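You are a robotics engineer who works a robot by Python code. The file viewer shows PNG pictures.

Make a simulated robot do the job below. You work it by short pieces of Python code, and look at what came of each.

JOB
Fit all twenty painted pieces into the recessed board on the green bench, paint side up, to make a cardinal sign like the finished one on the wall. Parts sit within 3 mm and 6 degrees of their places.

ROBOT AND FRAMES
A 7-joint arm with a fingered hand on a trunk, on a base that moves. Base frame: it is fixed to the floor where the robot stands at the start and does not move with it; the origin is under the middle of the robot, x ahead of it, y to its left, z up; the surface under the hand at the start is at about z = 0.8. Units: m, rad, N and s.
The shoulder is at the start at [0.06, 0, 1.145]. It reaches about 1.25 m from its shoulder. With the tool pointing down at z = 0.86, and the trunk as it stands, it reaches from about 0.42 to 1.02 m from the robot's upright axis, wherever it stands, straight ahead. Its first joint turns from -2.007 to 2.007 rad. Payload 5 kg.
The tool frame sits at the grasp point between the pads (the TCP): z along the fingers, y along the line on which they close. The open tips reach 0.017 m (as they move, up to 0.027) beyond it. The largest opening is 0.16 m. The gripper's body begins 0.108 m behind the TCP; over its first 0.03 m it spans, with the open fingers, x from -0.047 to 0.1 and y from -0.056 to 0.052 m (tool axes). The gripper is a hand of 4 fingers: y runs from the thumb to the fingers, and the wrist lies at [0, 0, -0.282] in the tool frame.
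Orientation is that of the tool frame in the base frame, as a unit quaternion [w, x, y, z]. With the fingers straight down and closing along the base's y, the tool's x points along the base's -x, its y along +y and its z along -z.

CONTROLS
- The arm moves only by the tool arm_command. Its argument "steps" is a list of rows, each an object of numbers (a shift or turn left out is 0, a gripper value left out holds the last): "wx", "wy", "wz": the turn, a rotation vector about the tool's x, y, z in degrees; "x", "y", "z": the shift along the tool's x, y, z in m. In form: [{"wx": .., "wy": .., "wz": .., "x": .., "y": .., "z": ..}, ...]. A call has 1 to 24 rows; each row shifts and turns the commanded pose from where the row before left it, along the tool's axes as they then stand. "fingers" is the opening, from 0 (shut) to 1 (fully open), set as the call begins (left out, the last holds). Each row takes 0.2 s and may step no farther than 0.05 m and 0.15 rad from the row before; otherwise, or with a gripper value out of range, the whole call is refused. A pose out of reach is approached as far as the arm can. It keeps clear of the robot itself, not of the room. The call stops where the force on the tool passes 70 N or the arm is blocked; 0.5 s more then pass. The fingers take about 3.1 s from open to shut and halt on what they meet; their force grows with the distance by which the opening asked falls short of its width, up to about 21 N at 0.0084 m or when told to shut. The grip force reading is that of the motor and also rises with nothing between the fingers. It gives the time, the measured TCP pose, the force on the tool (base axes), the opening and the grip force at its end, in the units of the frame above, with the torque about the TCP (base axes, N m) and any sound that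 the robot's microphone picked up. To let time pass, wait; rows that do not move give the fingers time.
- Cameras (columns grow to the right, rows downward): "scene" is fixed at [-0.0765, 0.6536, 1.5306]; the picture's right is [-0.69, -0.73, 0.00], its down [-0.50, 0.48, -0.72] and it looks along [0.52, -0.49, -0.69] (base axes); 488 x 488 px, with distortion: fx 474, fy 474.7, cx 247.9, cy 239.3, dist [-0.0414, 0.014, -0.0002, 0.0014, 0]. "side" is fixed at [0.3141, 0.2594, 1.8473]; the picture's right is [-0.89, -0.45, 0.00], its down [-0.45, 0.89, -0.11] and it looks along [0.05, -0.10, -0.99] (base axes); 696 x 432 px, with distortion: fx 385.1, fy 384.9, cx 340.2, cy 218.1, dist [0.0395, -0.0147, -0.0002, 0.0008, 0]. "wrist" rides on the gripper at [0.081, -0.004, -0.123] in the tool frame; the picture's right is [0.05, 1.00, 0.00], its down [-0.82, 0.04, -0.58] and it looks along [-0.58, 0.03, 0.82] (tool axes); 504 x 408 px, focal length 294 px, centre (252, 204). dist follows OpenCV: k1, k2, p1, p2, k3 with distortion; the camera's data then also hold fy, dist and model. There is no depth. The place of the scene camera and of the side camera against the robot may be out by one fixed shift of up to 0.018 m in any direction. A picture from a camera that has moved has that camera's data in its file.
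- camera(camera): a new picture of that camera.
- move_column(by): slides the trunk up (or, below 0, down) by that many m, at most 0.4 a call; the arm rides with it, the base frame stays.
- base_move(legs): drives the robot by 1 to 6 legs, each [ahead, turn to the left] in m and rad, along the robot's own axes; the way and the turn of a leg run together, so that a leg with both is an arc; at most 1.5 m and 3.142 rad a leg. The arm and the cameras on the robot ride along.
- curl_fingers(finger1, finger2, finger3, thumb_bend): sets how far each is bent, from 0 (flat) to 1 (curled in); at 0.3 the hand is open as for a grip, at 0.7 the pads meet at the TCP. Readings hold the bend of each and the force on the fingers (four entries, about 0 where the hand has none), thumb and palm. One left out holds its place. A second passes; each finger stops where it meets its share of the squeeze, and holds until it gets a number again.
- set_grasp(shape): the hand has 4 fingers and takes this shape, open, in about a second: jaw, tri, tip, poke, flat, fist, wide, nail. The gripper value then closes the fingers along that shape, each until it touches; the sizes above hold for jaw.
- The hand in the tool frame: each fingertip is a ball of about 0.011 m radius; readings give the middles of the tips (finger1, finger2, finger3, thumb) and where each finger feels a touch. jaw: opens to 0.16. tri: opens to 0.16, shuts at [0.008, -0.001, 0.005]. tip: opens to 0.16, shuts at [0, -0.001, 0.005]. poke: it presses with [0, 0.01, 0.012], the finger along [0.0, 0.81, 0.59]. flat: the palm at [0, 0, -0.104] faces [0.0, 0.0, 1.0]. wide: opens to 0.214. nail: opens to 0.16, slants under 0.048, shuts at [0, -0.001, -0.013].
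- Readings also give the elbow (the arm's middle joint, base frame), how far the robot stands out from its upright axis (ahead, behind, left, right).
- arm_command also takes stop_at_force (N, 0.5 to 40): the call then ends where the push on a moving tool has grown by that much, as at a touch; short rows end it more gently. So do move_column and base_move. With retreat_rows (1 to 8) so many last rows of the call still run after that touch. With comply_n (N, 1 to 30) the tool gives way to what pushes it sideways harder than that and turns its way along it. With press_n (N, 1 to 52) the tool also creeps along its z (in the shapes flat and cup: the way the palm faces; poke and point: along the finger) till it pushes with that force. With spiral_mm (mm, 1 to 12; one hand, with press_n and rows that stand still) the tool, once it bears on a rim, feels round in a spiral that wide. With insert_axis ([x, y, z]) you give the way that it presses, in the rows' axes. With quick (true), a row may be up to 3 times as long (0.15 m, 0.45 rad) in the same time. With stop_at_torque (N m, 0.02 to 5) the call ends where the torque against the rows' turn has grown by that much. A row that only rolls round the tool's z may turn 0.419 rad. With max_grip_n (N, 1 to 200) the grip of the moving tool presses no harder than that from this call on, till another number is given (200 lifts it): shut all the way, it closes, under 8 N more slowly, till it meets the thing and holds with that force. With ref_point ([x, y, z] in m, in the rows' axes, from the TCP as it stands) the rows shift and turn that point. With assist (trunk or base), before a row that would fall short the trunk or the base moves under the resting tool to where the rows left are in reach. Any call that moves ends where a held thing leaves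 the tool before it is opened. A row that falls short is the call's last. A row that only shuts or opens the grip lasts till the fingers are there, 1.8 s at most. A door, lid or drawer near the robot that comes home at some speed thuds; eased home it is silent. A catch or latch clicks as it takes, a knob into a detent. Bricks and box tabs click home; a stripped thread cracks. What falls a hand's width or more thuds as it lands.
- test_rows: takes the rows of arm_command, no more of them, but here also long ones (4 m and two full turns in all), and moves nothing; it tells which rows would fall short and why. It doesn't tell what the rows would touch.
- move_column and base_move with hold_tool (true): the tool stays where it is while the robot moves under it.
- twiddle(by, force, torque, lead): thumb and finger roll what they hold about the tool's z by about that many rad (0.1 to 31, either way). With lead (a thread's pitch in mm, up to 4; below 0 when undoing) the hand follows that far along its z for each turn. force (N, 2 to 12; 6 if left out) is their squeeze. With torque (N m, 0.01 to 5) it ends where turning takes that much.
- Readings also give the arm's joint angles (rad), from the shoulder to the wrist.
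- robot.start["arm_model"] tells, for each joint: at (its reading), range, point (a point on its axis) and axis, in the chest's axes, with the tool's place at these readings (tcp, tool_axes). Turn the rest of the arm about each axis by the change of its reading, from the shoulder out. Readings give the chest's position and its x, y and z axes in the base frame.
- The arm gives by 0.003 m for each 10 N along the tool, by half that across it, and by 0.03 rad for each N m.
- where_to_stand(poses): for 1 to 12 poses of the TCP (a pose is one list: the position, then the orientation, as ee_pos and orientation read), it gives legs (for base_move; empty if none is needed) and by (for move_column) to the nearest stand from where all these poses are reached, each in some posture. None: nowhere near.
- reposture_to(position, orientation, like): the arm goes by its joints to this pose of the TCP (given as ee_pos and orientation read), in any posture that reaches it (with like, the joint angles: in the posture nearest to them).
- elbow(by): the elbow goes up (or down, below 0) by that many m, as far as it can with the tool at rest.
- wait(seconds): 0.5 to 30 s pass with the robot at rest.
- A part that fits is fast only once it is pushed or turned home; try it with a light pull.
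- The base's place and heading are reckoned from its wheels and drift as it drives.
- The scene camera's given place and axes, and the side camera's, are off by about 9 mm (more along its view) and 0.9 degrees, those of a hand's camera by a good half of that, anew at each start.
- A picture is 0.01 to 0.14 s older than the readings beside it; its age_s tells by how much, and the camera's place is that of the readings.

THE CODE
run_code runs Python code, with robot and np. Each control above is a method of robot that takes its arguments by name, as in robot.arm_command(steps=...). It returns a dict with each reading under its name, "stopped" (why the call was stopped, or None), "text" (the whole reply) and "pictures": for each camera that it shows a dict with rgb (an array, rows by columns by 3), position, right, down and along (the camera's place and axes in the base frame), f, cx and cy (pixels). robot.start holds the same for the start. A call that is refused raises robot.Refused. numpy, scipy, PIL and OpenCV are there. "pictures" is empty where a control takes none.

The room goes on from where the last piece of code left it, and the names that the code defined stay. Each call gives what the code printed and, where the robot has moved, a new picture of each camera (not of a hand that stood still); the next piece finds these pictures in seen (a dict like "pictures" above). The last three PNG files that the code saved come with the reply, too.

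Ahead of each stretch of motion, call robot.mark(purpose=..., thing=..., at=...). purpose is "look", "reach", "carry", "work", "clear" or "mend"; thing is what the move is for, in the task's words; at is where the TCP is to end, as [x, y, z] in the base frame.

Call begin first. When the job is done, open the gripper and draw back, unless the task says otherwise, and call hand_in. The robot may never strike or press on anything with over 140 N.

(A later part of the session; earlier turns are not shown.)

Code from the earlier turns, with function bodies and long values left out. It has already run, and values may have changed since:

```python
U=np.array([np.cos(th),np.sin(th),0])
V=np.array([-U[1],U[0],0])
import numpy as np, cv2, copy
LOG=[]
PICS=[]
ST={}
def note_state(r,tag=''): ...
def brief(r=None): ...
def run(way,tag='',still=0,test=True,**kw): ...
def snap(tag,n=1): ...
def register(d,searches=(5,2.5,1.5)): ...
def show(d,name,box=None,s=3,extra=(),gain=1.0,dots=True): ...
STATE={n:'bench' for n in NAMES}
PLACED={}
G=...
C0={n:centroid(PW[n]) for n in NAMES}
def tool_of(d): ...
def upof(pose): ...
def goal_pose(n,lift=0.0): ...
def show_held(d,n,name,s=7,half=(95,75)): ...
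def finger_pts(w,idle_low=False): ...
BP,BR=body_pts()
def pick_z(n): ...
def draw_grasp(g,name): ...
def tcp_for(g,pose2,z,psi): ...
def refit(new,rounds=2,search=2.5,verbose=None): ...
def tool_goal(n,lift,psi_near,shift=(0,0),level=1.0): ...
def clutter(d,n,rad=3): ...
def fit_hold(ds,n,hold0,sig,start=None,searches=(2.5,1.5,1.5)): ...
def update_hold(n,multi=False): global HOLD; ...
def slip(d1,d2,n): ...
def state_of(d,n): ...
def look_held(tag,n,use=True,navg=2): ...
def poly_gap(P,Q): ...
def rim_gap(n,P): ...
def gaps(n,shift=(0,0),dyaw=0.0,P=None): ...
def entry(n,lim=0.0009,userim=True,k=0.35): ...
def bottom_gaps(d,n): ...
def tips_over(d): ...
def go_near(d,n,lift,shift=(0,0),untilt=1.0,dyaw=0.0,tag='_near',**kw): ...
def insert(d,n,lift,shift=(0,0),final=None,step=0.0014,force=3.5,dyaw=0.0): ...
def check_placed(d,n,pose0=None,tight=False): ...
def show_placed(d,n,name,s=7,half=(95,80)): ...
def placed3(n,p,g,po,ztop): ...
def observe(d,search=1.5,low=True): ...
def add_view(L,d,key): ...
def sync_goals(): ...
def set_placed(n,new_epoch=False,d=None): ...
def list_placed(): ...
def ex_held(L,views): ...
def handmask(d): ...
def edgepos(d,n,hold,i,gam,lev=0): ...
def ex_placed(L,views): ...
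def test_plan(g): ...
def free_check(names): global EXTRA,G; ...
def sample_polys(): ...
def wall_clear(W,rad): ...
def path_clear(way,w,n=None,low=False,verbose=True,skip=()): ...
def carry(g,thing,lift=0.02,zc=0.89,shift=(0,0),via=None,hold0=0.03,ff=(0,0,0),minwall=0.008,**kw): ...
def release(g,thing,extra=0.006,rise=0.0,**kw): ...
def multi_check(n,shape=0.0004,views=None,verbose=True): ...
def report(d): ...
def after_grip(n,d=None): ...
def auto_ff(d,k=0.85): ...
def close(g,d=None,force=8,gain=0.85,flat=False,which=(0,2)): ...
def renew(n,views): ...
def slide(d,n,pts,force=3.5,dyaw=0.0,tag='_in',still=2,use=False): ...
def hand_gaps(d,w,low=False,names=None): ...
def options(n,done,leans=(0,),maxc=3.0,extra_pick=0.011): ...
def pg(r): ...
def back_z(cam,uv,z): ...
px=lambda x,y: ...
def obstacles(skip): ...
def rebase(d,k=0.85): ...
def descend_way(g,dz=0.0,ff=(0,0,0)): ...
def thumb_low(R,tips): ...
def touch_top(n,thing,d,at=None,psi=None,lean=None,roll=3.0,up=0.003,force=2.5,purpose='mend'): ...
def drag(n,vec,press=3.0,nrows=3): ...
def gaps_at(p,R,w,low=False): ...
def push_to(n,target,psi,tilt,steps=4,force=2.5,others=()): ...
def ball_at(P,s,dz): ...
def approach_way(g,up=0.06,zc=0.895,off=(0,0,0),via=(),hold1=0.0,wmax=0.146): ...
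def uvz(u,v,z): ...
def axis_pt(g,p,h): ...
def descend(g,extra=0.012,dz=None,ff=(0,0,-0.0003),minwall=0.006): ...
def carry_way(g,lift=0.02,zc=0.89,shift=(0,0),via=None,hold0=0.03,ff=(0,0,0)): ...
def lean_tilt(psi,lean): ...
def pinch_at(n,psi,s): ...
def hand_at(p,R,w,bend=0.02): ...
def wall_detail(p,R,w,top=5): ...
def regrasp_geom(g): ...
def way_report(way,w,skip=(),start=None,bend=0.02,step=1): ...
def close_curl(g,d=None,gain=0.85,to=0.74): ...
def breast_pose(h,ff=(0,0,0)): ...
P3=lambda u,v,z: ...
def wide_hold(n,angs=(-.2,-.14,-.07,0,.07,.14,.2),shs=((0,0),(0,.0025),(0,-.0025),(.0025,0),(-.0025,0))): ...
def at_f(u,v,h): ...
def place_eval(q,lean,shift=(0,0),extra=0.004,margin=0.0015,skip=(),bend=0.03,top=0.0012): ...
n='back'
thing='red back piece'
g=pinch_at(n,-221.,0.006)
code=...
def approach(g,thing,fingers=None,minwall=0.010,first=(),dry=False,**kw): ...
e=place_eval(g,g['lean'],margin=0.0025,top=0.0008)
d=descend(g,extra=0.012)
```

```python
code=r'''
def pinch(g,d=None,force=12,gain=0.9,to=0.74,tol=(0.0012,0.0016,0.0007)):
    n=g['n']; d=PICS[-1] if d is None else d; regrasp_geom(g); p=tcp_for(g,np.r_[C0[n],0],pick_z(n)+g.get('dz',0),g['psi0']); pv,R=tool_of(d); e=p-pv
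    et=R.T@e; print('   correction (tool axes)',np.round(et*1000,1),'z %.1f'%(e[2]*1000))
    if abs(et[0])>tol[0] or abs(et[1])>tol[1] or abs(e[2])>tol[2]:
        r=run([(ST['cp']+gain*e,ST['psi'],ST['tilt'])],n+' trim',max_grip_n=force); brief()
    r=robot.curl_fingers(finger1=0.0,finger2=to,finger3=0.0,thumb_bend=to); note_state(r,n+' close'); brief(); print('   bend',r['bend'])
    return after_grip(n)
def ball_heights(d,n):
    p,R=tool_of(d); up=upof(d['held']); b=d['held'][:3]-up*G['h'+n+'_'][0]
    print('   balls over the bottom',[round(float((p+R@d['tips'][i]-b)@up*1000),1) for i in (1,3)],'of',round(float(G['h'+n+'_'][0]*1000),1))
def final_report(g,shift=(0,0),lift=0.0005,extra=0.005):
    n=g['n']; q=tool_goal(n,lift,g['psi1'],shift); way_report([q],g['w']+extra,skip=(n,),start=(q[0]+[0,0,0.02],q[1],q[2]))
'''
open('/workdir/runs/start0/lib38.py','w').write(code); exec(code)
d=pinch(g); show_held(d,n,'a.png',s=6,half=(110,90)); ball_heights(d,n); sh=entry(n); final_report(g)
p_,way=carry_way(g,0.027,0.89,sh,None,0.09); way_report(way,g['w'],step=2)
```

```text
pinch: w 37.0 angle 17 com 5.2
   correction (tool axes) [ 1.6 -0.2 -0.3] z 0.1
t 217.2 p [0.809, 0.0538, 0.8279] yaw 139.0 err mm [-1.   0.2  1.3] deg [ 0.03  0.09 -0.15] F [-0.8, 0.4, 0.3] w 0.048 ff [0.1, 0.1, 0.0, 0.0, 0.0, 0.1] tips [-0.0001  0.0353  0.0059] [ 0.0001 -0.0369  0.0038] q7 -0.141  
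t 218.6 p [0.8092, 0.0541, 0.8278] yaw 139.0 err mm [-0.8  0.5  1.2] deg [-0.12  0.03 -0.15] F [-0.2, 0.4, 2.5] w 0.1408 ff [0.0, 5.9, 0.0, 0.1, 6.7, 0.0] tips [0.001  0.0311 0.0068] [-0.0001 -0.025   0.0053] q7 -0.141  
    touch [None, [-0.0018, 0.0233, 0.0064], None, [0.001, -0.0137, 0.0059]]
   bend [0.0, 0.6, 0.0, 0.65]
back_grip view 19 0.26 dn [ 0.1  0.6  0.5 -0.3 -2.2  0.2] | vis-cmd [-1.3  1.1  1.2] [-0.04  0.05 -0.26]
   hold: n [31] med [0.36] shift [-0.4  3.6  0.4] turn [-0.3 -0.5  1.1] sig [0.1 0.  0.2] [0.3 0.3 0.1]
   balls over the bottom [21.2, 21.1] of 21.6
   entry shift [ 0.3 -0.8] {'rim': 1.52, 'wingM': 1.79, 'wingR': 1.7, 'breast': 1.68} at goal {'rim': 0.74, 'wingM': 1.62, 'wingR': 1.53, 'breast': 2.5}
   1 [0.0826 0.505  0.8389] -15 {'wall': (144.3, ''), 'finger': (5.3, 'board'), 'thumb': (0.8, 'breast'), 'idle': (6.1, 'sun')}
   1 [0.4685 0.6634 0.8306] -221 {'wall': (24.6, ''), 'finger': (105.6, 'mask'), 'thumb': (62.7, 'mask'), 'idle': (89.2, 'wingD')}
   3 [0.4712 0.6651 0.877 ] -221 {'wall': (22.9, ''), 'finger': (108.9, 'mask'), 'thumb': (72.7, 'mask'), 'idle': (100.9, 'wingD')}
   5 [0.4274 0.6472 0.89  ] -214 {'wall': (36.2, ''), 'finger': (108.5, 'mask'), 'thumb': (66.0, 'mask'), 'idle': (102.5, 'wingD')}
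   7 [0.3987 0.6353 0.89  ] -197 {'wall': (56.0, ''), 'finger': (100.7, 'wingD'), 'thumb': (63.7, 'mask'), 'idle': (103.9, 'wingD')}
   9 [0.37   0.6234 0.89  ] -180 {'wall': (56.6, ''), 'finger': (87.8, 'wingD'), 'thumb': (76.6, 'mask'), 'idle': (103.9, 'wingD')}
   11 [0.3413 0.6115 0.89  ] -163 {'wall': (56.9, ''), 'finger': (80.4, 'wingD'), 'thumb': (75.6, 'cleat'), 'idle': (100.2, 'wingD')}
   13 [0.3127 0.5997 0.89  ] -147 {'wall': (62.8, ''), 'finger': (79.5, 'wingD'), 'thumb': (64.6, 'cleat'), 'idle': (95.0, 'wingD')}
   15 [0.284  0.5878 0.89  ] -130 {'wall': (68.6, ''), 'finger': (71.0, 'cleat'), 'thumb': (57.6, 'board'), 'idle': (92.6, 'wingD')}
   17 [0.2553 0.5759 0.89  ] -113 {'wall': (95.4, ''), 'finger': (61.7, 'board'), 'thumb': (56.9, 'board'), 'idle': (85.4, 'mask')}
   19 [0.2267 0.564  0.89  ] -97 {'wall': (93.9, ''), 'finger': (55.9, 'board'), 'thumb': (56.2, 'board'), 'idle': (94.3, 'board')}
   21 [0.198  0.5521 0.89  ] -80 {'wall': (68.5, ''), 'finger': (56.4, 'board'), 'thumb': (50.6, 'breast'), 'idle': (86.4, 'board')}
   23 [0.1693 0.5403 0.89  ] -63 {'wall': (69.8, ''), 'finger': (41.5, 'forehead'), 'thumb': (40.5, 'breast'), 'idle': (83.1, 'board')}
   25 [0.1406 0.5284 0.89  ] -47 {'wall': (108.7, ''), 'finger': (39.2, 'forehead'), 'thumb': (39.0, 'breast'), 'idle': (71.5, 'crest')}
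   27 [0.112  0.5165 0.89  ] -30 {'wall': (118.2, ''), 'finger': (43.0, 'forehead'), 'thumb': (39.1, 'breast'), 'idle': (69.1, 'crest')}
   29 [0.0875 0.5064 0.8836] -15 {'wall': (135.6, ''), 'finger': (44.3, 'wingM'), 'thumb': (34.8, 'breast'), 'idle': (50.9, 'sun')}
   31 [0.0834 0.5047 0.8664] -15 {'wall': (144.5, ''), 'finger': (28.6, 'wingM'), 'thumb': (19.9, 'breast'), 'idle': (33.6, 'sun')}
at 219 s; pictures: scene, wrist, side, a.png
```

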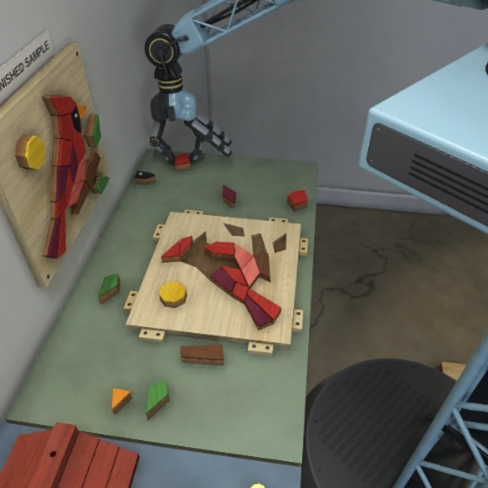

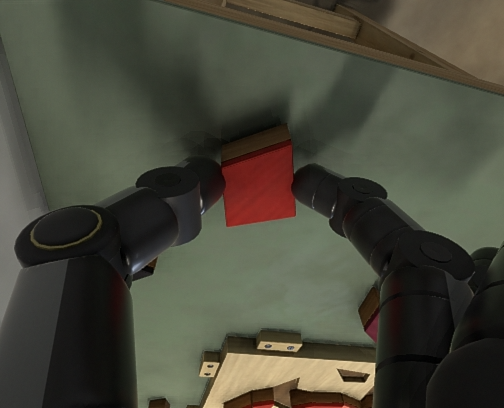

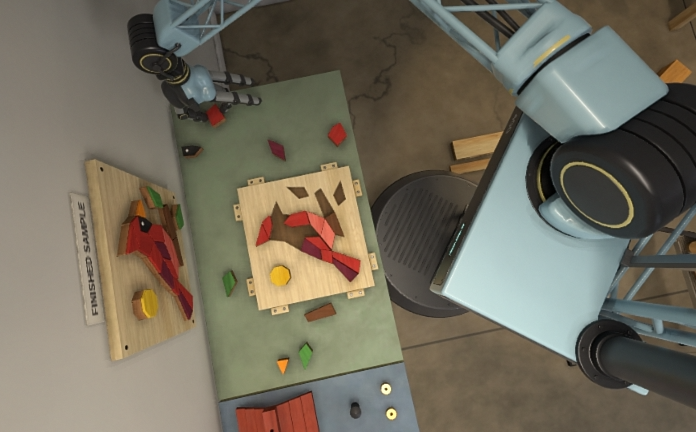

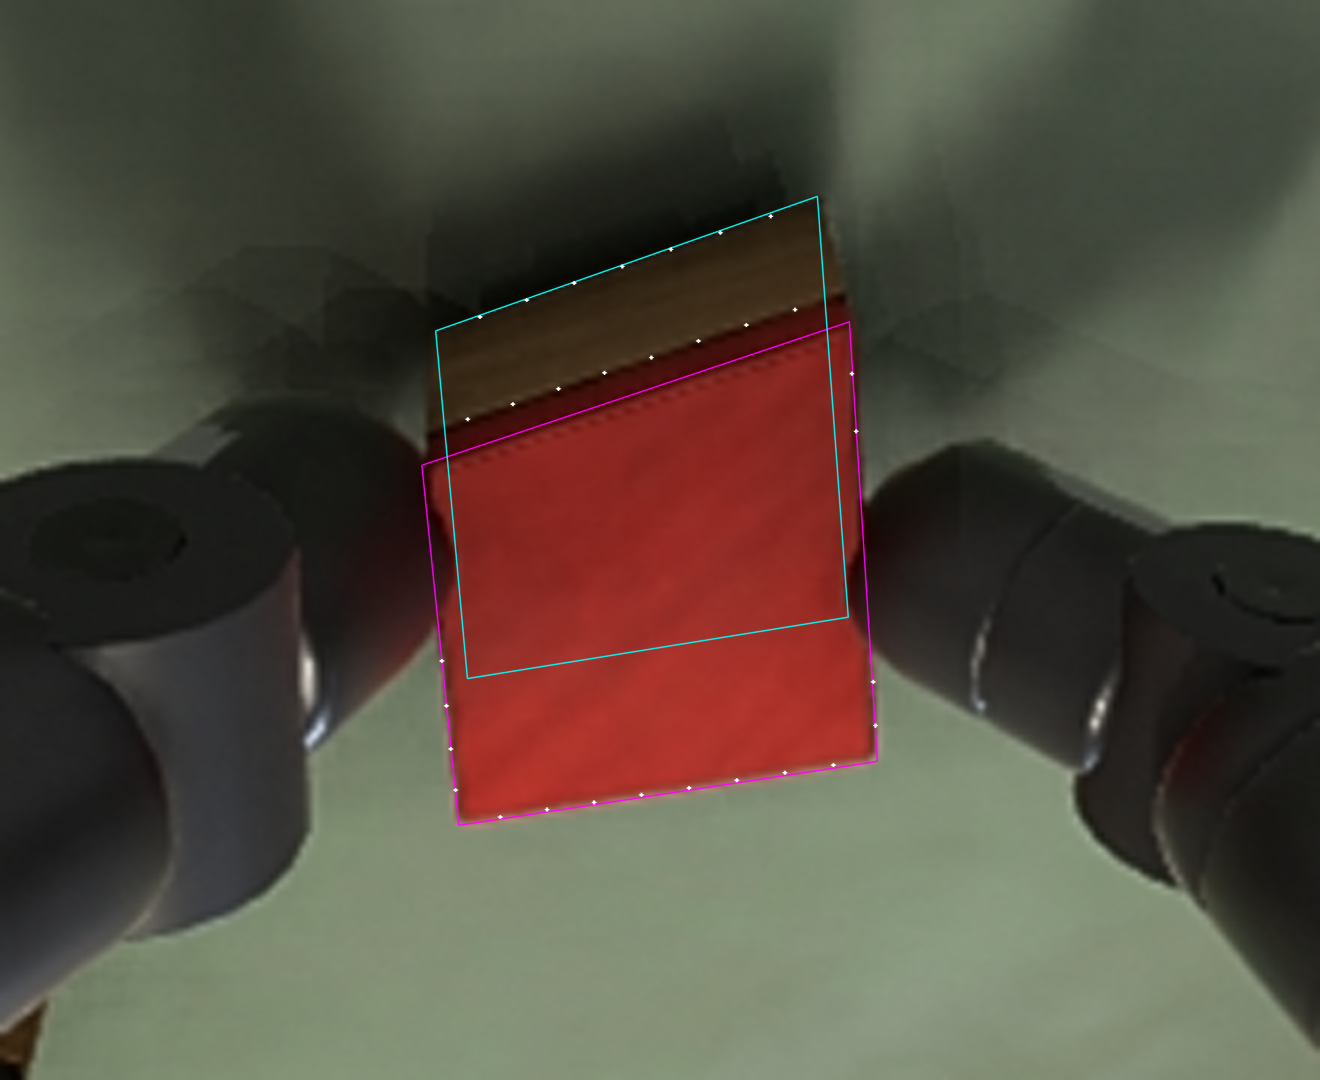

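```python
A=np.array([[r_['bend'][1],r_['fingertips'][1][1],r_['bend'][3],r_['fingertips'][3][1],max(r_['finger forces'][1],r_['finger forces'][4])] for tag,r_,_,_ in LOG if r_['shape'] in('tip','fingers') and r_['bend'][1]>0.48 and r_['bend'][3]>0.48])
for nm,m in (('free',A[:,4]<0.3),('loaded',A[:,4]>3)):
    cf=np.polyfit(A[m,1],A[m,0],1); ct=np.polyfit(A[m,3],A[m,2],1); print(nm,m.sum(),cf,np.std(np.polyval(cf,A[m,1])-A[m,0]).round(4),ct,np.std(np.polyval(ct,A[m,3])-A[m,2]).round(4),np.polyval(cf,[0.02,0.031]),np.polyval(ct,[-0.025,-0.035]))
    if nm=='free': BF,BT=cf,ct
code=r'''
def hand_at(p,R,w,bend=0.02):
    wf,wt=(w,w) if np.isscalar(w) else w
    pts,rad=finger_pts(wf); lo=finger_pts(wf,True)[0]; f=(bend-0.02)/0.24; pts=pts+f*(lo-pts); pts[10:20]=finger_pts(wt)[0][10:20]; return pts@R.T+p,rad,BP@R.T+p
def w_now(ef=0.0,et=0.0):
    t=ST['tips']; return (2*(t[1][1]+ef-0.010),2*(-t[3][1]+et-0.012))
def final_report(g,shift=(0,0),lift=0.0005,ef=0.003,et=0.002):
    n=g['n']; q=tool_goal(n,lift,g['psi1'],shift); way_report([q],w_now(ef,et),skip=(n,),start=(q[0]+[0,0,0.02],q[1],q[2]))
def let_go(g,thing,ef=0.004,et=0.003):
    n=g['n']; t=ST['tips']; bf=float(np.polyval(BF,t[1][1]+ef)); bt=float(np.polyval(BT,t[3][1]-et))
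    robot.mark(purpose='clear',thing=thing,at=[float(ST['cp'][0]),float(ST['cp'][1]),0.89])
    r=robot.curl_fingers(finger2=bf,thumb_bend=bt); note_state(r,n+' open'); print('   bends asked',round(bf,3),round(bt,3)); brief(); print('   bend',r['bend'])
    STATE[n]='placed'; PLACED[n]=goal_pose(n); d=snap(n+'_free',3); register(d,(4,2,1.5)); report(d)
    check_placed(d,n); set_placed(n,d=d); return d
'''
open('/workdir/runs/start0/lib39.py','w').write(code); exec(code)
final_report(g); final_report(g,sh,ef=0,et=0)
d=carry(g,thing,lift=0.0275,shift=sh,hold0=0.07); L=refit([d],rounds=1); update_hold(n); state_of(d,n); bottom_gaps(d,n); show_held(d,n,'a.png',s=6,half=(110,90))
```

```text
free 44 [-4.9251  0.75  ] 0.0036 [4.9708 0.7634] 0.0044 [0.6515 0.5973] [0.6391 0.5894]
loaded 57 [-5.173   0.7577] 0.0048 [5.3033 0.7697] 0.0056 [0.6543 0.5974] [0.6372 0.5841]
   1 [0.0826 0.505  0.8389] -15 {'wall': (144.3, ''), 'finger': (5.4, 'board'), 'thumb': (3.7, 'breast'), 'idle': (6.1, 'sun')}
   1 [0.0834 0.5047 0.8389] -15 {'wall': (144.5, ''), 'finger': (5.3, 'board'), 'thumb': (3.4, 'wingR'), 'idle': (6.1, 'sun')}
   path of 32 rows, opening 37: fingers-wall 23 (row 3), body-wall 27 (row 3), things 19.5 (breast, row 32)
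t 225.8 p [0.4447, 0.254, 0.8659] yaw -14.6 err mm [-0.   1.2 -0. ] deg [ 0.18 -0.12  0.01] F [0.1, 0.7, 0.1] w 0.1404 ff [0.1, 5.8, 0.0, 0.0, 5.9, 0.0] tips [0.001  0.0311 0.0068] [-0.0001 -0.025   0.0053] q7 -2.33  
    touch [None, [-0.002, 0.0227, 0.0064], None, [0.0014, -0.0136, 0.0065]]
   bend [0.0, 0.6, 0.0, 0.65]
back_hover view 192 0.67 dn [ 0.2 -1.2 -0.8 -2.5 -2.3  1. ] | vis-cmd [-0.4  0.8 -0.7] [ 0.16 -0.16 -0.11]
   last picture alone: n [23] med [0.25] shift [ 0.18  0.34 -0.09] turn [0.1 0.2 0.4]
   hold: n [31, 23] med [0.53, 0.32] shift [-0.3  3.8  0.3] turn [ 0.3 -0.5  1.6] sig [0.1 0.  0.2] [0.3 0.2 0.1]
   OFF mm [-0.09  0.03] yaw -0.62 tilt [-0.4 -0. ] height 26.9 | view sig [0.07 0.07 0.03]
he [ 0.0005  0.0036  0.0035  0.0028  0.004  -0.0014] [0.0001 0.0001 0.0002 0.0004 0.0004 0.0005]
zt [0.8009] zb [0.8173] dep [0.006] tp [0.0046] bias [0.1311]
back_hover [ 0.2 -1.3 -0.7 -2.7 -2.3  1.1] 201 0.64
gaps [0.0007] [0.0001] worst shape [(1.0, 'bird'), (1.0, 'tailM'), (1.1, 'cheek'), (1.1, 'wingR')]
   hold: n [31, 23] med [0.46, 0.36] shift [-0.2  3.6  0.3] turn [-0.2 -0.3  1.2] sig [0.1 0.  0.2] [0.3 0.2 0.1]
   OFF mm [-0.09  0.07] yaw -0.12 tilt [0.2 0. ] height 26.9 | view sig [0.07 0.07 0.03]
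   gaps of the bottom {'rim': 0.65, 'wingM': 1.52, 'wingR': 1.26, 'breast': 2.6}
at 226 s; pictures: scene, wrist, side, a.png
```

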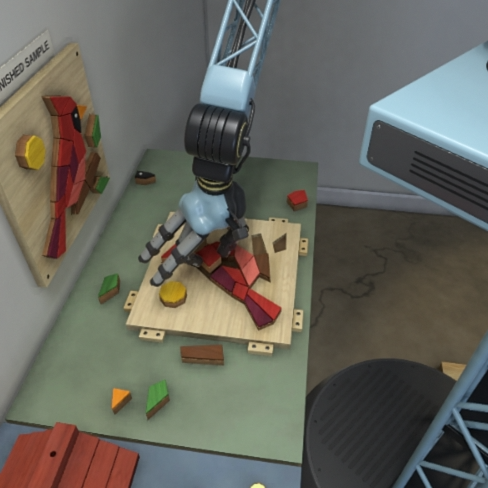

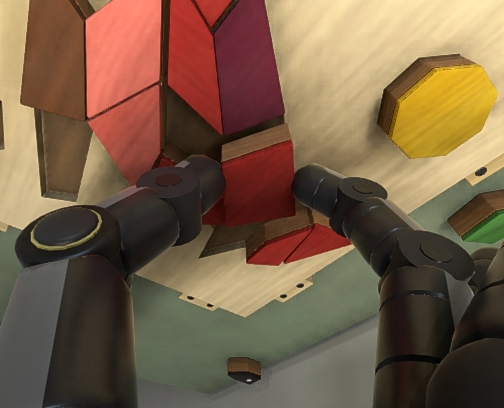

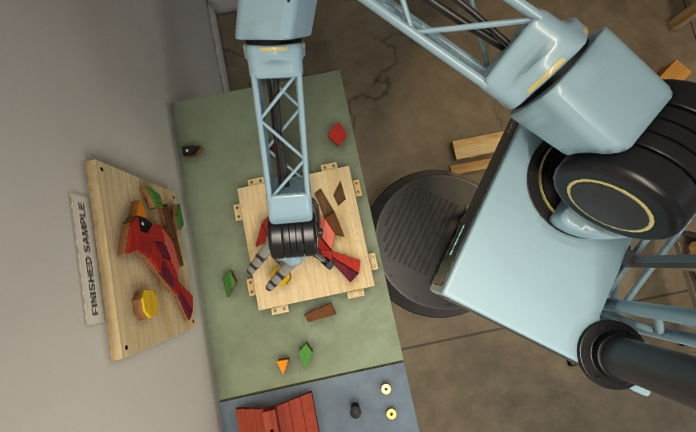

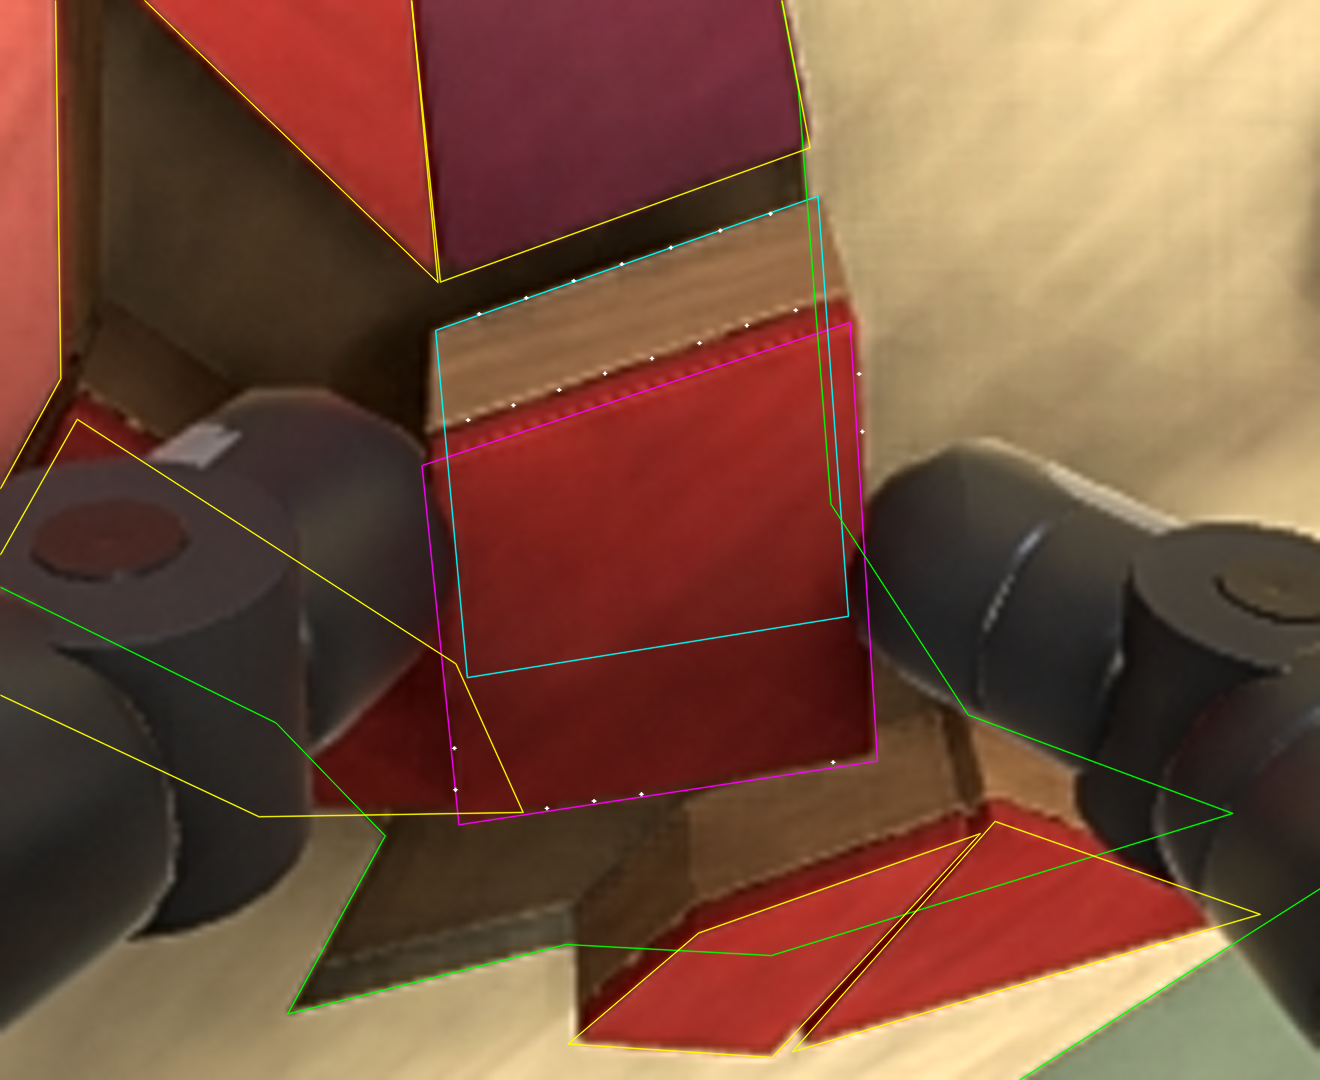

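```python
sh=entry(n,lim=0.0012,k=0.2); d=go_near(d,n,0.0085,sh,untilt=0.5,stop_at_force=4); show_held(d,n,'a.png',s=6,half=(110,90))
```

```text
entry shift [ 0.4 -0.8] {'rim': 1.51, 'wingM': 1.9, 'wingR': 1.63, 'breast': 1.62} at goal {'rim': 0.73, 'wingM': 1.63, 'wingR': 1.36, 'breast': 2.5}
t 227.1 p [0.4454, 0.2516, 0.8466] yaw -14.8 err mm [ 0.2 -0.3 -0.9] deg [-0.09 -0.4  -0.25] F [0.5, 0.3, -0.4] w 0.1404 ff [0.1, 5.9, 0.0, 0.1, 5.9, 0.1] tips [0.001  0.0311 0.0068] [-0.0001 -0.025   0.0053] q7 -2.318  
    touch [None, [-0.0014, 0.0232, 0.0062], None, [0.0014, -0.0144, 0.0057]]
back_near view 169 0.54 dn [ 0.8  0.4 -0.9 -3.3 -0.5 -1.9] | vis-cmd [-0.8  0.5 -1.1] [-0.08 -0.48 -0.3 ]
   last picture alone: n [19] med [0.53] shift [0.08 0.43 0.05] turn [ 0.1  0.4 -0.1]
   hold: n [31, 23, 20] med [0.64, 0.3, 0.9] shift [-0.3  3.8  0.5] turn [ 0.7 -0.5  1.7] sig [0.1 0.  0.2] [0.3 0.2 0.1]
   OFF mm [ 0.23 -1.33] yaw -0.82 tilt [-1.1 -0.3] height 7.9 | view sig [0.06 0.06 0.04]
   gaps of the bottom {'rim': 1.72, 'wingM': 1.48, 'wingR': 1.21, 'breast': 1.26}
   tips over the board (finger, thumb) [11.4, 9.5]
at 227 s; pictures: scene, wrist, side, a.png
```

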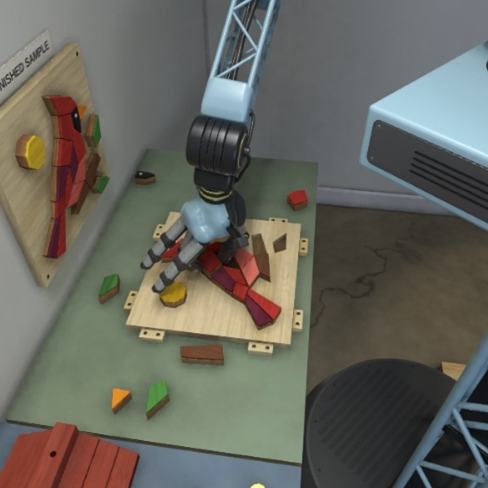

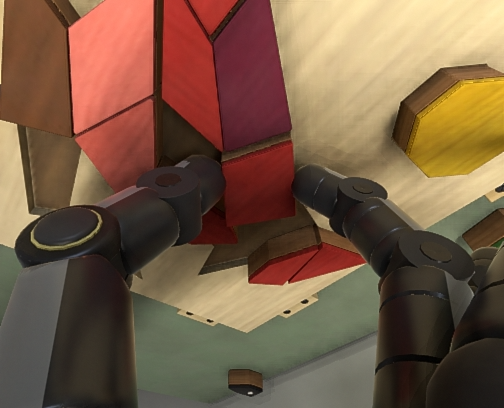

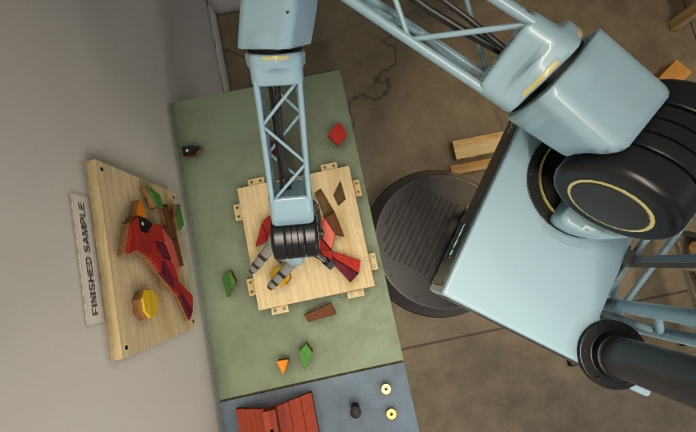

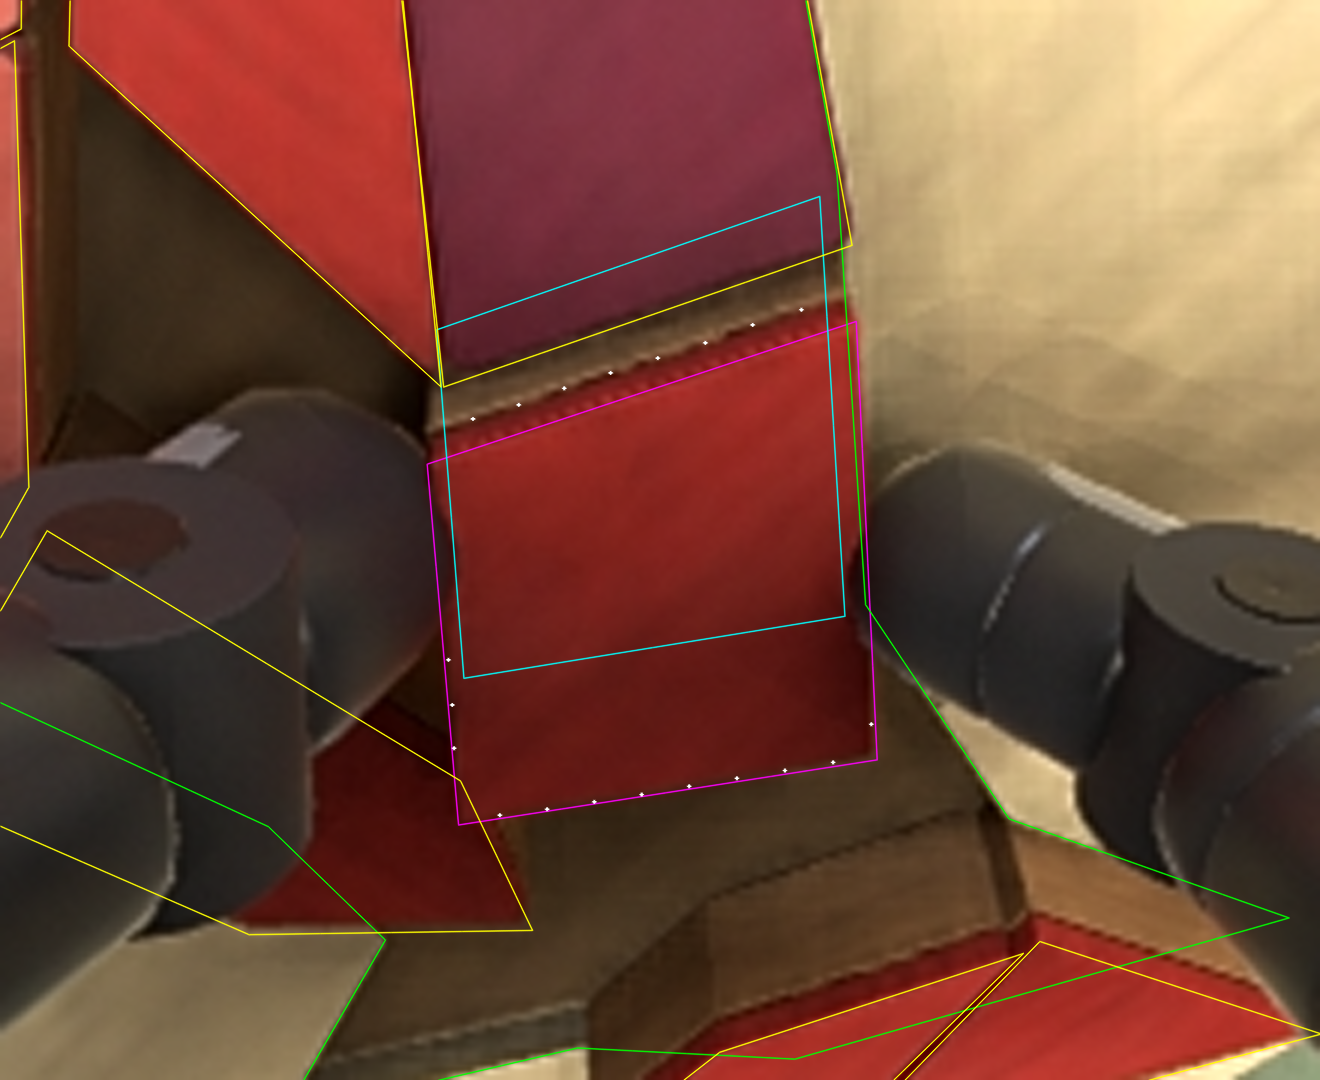

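```python
d=slide(d,n,[(0.2,-1.1,5.0),(0.0,-0.4,2.5),(-0.2,0.0,0.8)],force=3.5,still=1,dyaw=-0.25); show_held(d,n,'a.png',s=6,half=(110,90))
```

```text
t 228.4 p [0.4435, 0.2535, 0.8374] yaw -13.8 err mm [-1.3  0.3 -3. ] deg [-0.14 -0.4   0.11] F [-0.4, -0.3, 0.6] w 0.1404 ff [0.0, 5.8, 0.0, 0.1, 6.1, 0.1] tips [0.001  0.0311 0.0068] [-0.0001 -0.025   0.0053] q7 -2.321  
    touch [None, [-0.0016, 0.0231, 0.0068], None, [0.0005, -0.014, 0.0072]]
   mean force None
back_in view 171 0.57 dn [-0.2 -1.1  1.2 -1.7 -0.4  2.1] | vis-cmd [-1.5  0.8 -1.8] [-0.07 -0.46 -0.11]
   last picture alone: n [9] med [0.16] shift [-0.19  0.11 -0.01] turn [-0.1  0.1 -0.7]
   OFF mm [-0.97  0.39] yaw -0.07 tilt [-1.  -0.3] height 0.1 | view sig [0.06 0.06 0.04]
   gaps of the bottom {'rim': 0.36, 'wingM': 0.71, 'wingR': 0.44, 'breast': 3.39}
   tips over the board (finger, thumb) [3.5, 1.6]
at 228 s; pictures: scene, wrist, side, a.png
```

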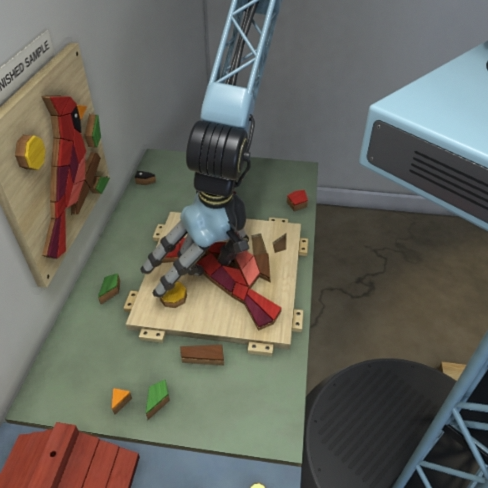

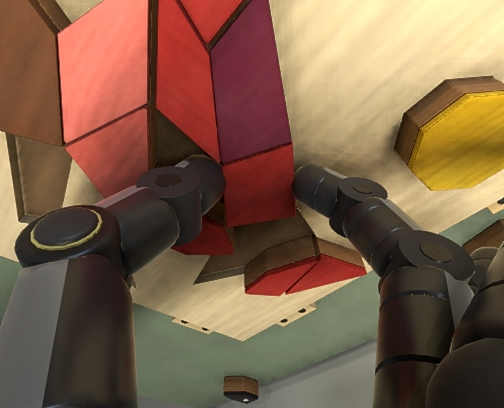

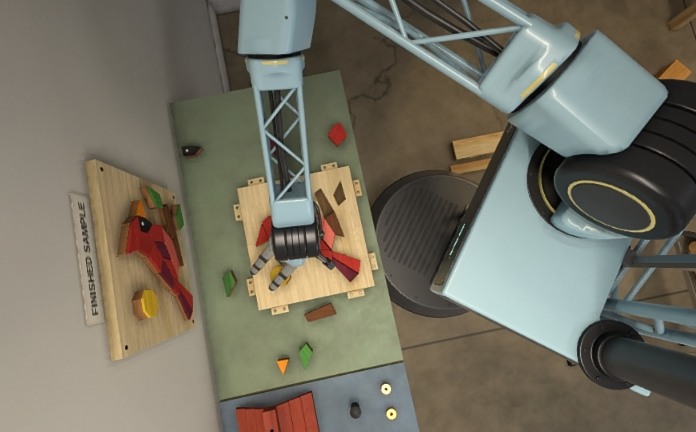

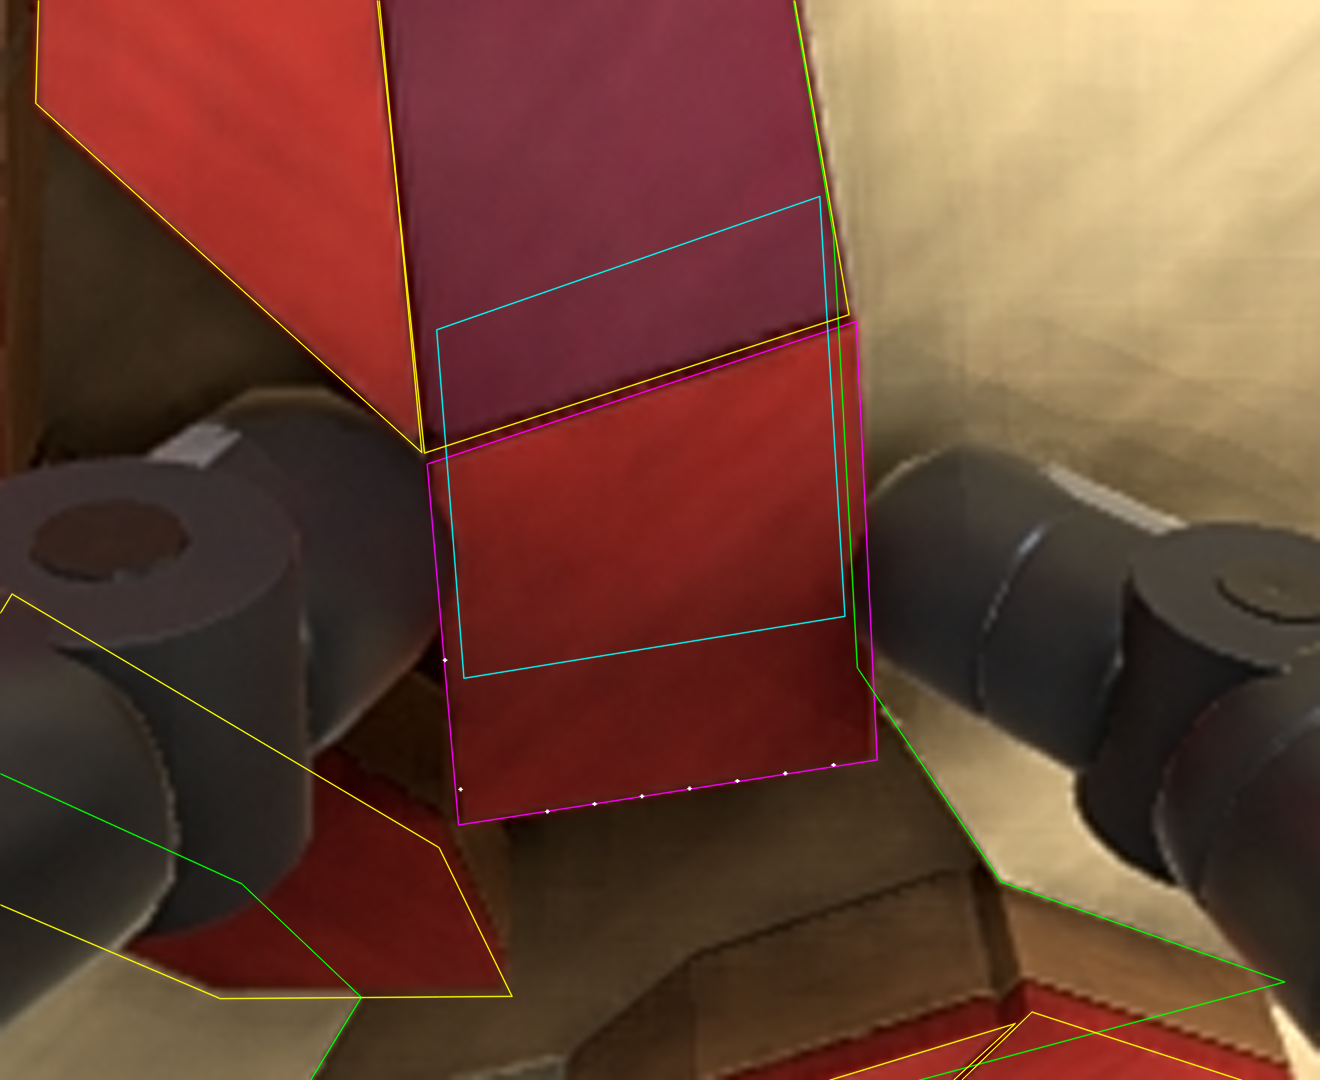

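```python
d=let_go(g,thing,ef=0.004,et=0.003); show_placed(d,n,'a.png',s=6,half=(110,90)); L=refit([d],rounds=1); list_placed()
for m in ('cheek','wingD','mask'): print(m); entry(m,lim=0.002,k=0.0)
```

```text
bends asked 0.577 0.624
t 229.3 p [0.4434, 0.2535, 0.8374] yaw -13.8 err mm [-1.4  0.3 -3. ] deg [-0.14 -0.4   0.11] F [-0.8, -0.7, 0.3] w 0.1457 ff [0.0, 0.1, 0.1, 0.0, 0.1, 0.0] tips [0.0003 0.0368 0.0061] [ 0.0007 -0.0299  0.0031] q7 -2.321  
   bend [0.0, 0.57, 0.0, 0.62]
back_free view 185 0.64 dn [-0.2 -1.   1.2 -1.4 -0.6  1.7] | vis-cmd [-1.4  0.9 -1.7] [-0.09 -0.44 -0.09]
   free fit: n 23 med 0.19 off [-0.52  0.44] yaw -0.50 tilt [-0.1  0.3] height -0.5 sig [0.4 0.1 0.2] [0.4 1.4 0.2]
   flat fit: n 23 med 0.32 off [-0.98  0.58] yaw -0.32 sig [0.06 0.03]
   gaps {'rim': 0.06, 'wingM': 0.67, 'wingR': 0.48, 'breast': 3.53}
he [ 0.0005  0.0036  0.0036  0.0028  0.004  -0.0013] [0.0001 0.0001 0.0002 0.0004 0.0004 0.0004]
zt [0.8009] zb [0.8173] dep [0.0059] tp [0.0046] bias [0.1322]
back_free [-0.2 -1.   1.2 -1.7 -0.3  1.9] 207 0.49
gaps [0.0007] [0.0001] worst shape [(1.0, 'bird'), (1.0, 'tailM'), (1.1, 'cheek'), (1.2, 'wingR')]
   belly2 [-0.32 -0.7 ] -0.53 {'rim': 0.2, 'branchL': 0.1, 'tailR': 2.8, 'rump': 2.4, 'belly1': 0.1, 'wingR': 3.6}
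   branchL [-0.51  0.31] 0.12 {'rim': 0.4, 'belly2': 0.1, 'belly1': 0.4}
   rump [-0.37 -0.33] -0.73 {'rim': 0.7, 'tailM': 0.7, 'tailR': 1.1, 'belly2': 2.4, 'wingM': 1.7, 'wingR': -0.1}
   wingR [0.95 1.46] -0.34 {'rim': 3.3, 'rump': -0.1, 'belly2': 3.6, 'belly1': 3.8, 'wingM': -0.0, 'back': 0.4}
   breast [ 0.45 -0.6 ] 0.23 {'rim': -0.0, 'belly1': 2.6, 'back': 3.4}
   forehead [ 0.2  -0.65] -1.59 {'rim': 0.3, 'crest': 0.3}
   crest [-0.61 -0.22] 0.09 {'rim': 0.4, 'forehead': 0.3}
   belly1 [-1.46 -0.5 ] -0.02 {'rim': 0.3, 'branchL': 0.4, 'belly2': 0.1, 'wingR': 3.8, 'breast': 2.6}
   tailR [-0.16 -0.42] -0.04 {'rim': 0.4, 'tailM': 2.5, 'rump': 1.1, 'belly2': 2.8}
   wingM [-0.34  0.4 ] 0.09 {'rim': 0.3, 'rump': 1.7, 'wingR': -0.0, 'back': 0.6}
   tailM [0.03 0.7 ] 0.02 {'rim': 0.1, 'tailR': 2.5, 'rump': 0.7}
   sun [-0.11  0.15] -0.13 {'rim': 0.5}
   back [-1.01  0.55] -0.3 {'rim': 0.1, 'wingM': 0.6, 'wingR': 0.4, 'breast': 3.4}
cheek
   entry shift [-0.2 -0.6] {'rim': 1.21, 'forehead': 1.49, 'crest': 1.59, 'breast': 1.14, 'back': 2.09} at goal {'rim': 0.71, 'forehead': 1.14, 'crest': 1.0, 'breast': 1.72, 'back': 2.28}
wingD
   entry shift [-0.2 -0.3] {'rim': 29.81, 'belly2': 2.38, 'belly1': 1.87, 'wingM': 2.62, 'wingR': 2.08, 'breast': 1.9, 'back': 1.81} at goal {'rim': 30.09, 'belly2': 2.71, 'belly1': 2.22, 'wingM': 2.45, 'wingR': 1.91, 'breast': 2.03, 'back': 1.48}
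mask
   entry shift [-0.3 -0.3] {'rim': 0.61, 'forehead': 0.66, 'breast': 0.61} at goal {'rim': 0.8, 'forehead': 0.24, 'breast': 0.85}
at 229 s; pictures: scene, wrist, side, a.png
```

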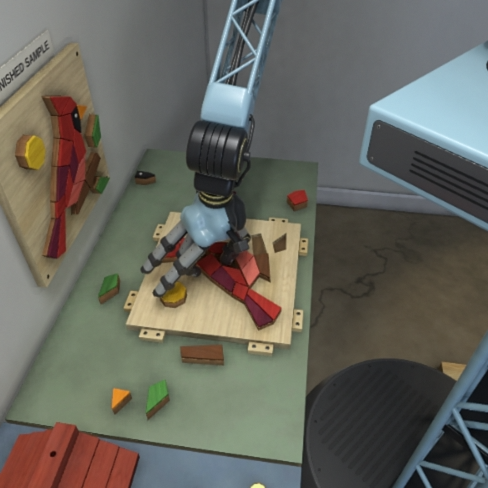

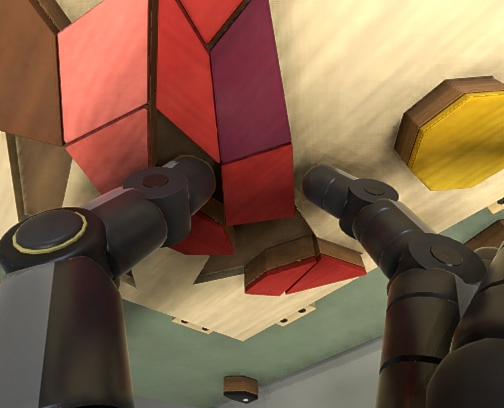

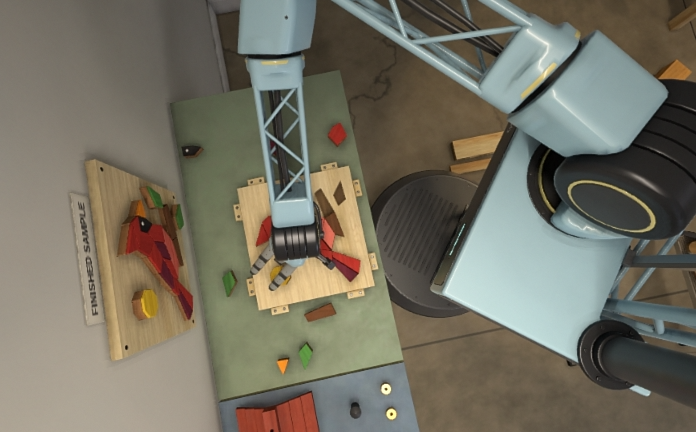

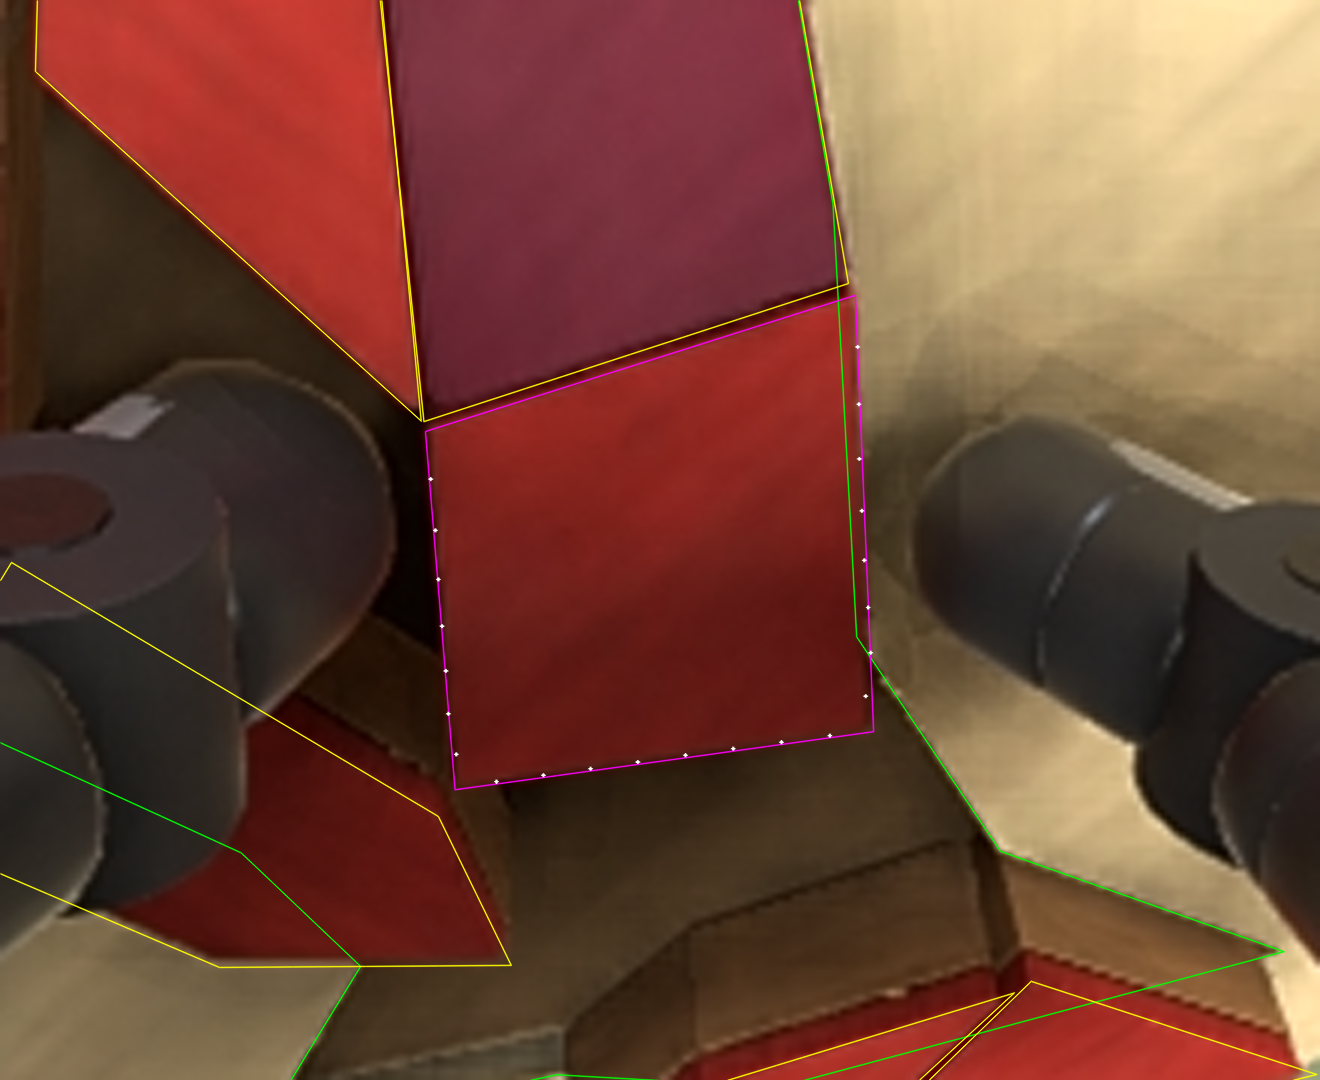

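```python
keep,al=options('cheek',[],leans=(0,),maxc=6.0)
for r in keep: pg(r)
code=r'''
def search(n,psis,ss,leans,rolls,maxrob=20,maxcom=0.008,margins=(0.003,0.0022,0.0015),top=0.001,show_n=10,minwall=10,minpick=3,extra=0.004):
    res=[]
    for psi in psis:
        for s in ss:
            q=pinch_at(n,float(psi),s)
            if q['rob']>maxrob or q['com']>maxcom: continue
            for lean in leans:
                for roll in rolls:
                    b=None
                    for mg in margins:
                        e=place_eval(q,(roll,lean),margin=mg,top=top,extra=extra)
                        if e['wall']<minwall or e['pick']<minpick: break
                        c=-mg*1000+q['rob']*0.08+q['com']*80+e['zs']*0.5+abs(lean)*0.01+abs(roll)*0.03
                        if b is None or c<b[0]: b=(c,mg,psi,round(s*1000,1),lean,roll,round(q['rob']),round(q['com']*1000),e)
                        if e['zs']==0: break
                    if b: res.append(b)
    res.sort(key=lambda r:r[0])
    for r in res[:show_n]: print('%.2f margin %.1f psi %.0f s %.1f lean %d roll %d ang %d com %d'%(r[0],r[1]*1000,*r[2:8]),{k:r[8][k] for k in ('zs','why','balls','wall','pick')})
    return res
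def take(n,r,psi1_near):
    g=pinch_at(n,float(r[2]),r[3]/1000); g.update(lean=(r[5],r[4]),dz=r[8]['dz'],psi1=psi1_near+(r[8]['psi1']-psi1_near+180)%360-180,zs=r[8]['zs']); print({k:g[k] for k in('psi0','psi1','lean','dz','w','al','com','v1','v2')}); return g
'''
open('/workdir/runs/start0/lib40.py','w').write(code); exec(code)
res=search('cheek',range(-111,-86,3),np.arange(-0.008,0.0081,0.002),(-8,0,8),(-4,0,4))
g=take('cheek',res[0],-153); draw_grasp(g,'a.png')
```

```text
0.00 psi -99 -> -153 lean 0 a 8 com 0 w 42.2 vd 8 10 zs 0.0 {'pick_wall': 314, 'pick': 46, 'pick_hi': 74, 'pick_lo': 69, 'place_wall': 119, 'place_hi': 22, 'place_lo': 32}
   1.00 psi -279 -> 27 lean 0 a 8 com 0 w 42.2 vd 10 8 zs 0.0 {'pick_wall': 365, 'pick': 46, 'pick_hi': 33, 'pick_lo': 20, 'place_wall': 162, 'place_hi': 5, 'place_lo': -5}
-2.32 margin 3.0 psi -99 s 2.0 lean 0 roll 0 ang 8 com 1 {'zs': 0, 'why': {}, 'balls': array([19.1, 21.4]), 'wall': 314.5, 'pick': 45.0}
-2.24 margin 3.0 psi -99 s 2.0 lean -8 roll 0 ang 8 com 1 {'zs': 0, 'why': {}, 'balls': array([19.1, 21.4]), 'wall': 312.7, 'pick': 44.9}
-2.24 margin 3.0 psi -99 s 2.0 lean 8 roll 0 ang 8 com 1 {'zs': 0, 'why': {}, 'balls': array([19.1, 21.4]), 'wall': 316.7, 'pick': 45.2}
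-2.20 margin 3.0 psi -99 s 2.0 lean 0 roll -4 ang 8 com 1 {'zs': 0, 'why': {}, 'balls': array([21.4, 19.2]), 'wall': 315.6, 'pick': 44.6}
-2.20 margin 3.0 psi -99 s 2.0 lean 0 roll 4 ang 8 com 1 {'zs': 0, 'why': {}, 'balls': array([14.6, 21.4]), 'wall': 313.8, 'pick': 45.1}
-2.16 margin 3.0 psi -99 s 4.0 lean 0 roll 0 ang 8 com 3 {'zs': 0, 'why': {}, 'balls': array([19.1, 21.4]), 'wall': 313.0, 'pick': 43.1}
-2.12 margin 3.0 psi -99 s 2.0 lean -8 roll -4 ang 8 com 1 {'zs': 0, 'why': {}, 'balls': array([21.4, 19.2]), 'wall': 313.3, 'pick': 43.5}
-2.12 margin 3.0 psi -99 s 2.0 lean 8 roll -4 ang 8 com 1 {'zs': 0, 'why': {}, 'balls': array([21.4, 19.2]), 'wall': 318.4, 'pick': 44.5}
-2.12 margin 3.0 psi -99 s 2.0 lean 8 roll 4 ang 8 com 1 {'zs': 0, 'why': {}, 'balls': array([14.7, 21.4]), 'wall': 315.5, 'pick': 45.4}
-2.08 margin 3.0 psi -99 s 4.0 lean -8 roll 0 ang 8 com 3 {'zs': 0, 'why': {}, 'balls': array([19.1, 21.4]), 'wall': 311.2, 'pick': 42.9}
{'psi0': -99.0, 'psi1': np.float64(-152.53422085187444), 'lean': (0, 0), 'dz': np.float64(-0.00041823759319700726), 'w': 0.04199029194679843, 'al': 7.821784798031825, 'com': 0.0006923770596740644, 'v1': 0.009102861403702379, 'v2': 0.011489759262739522}
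at 229 s; pictures: a.png
```

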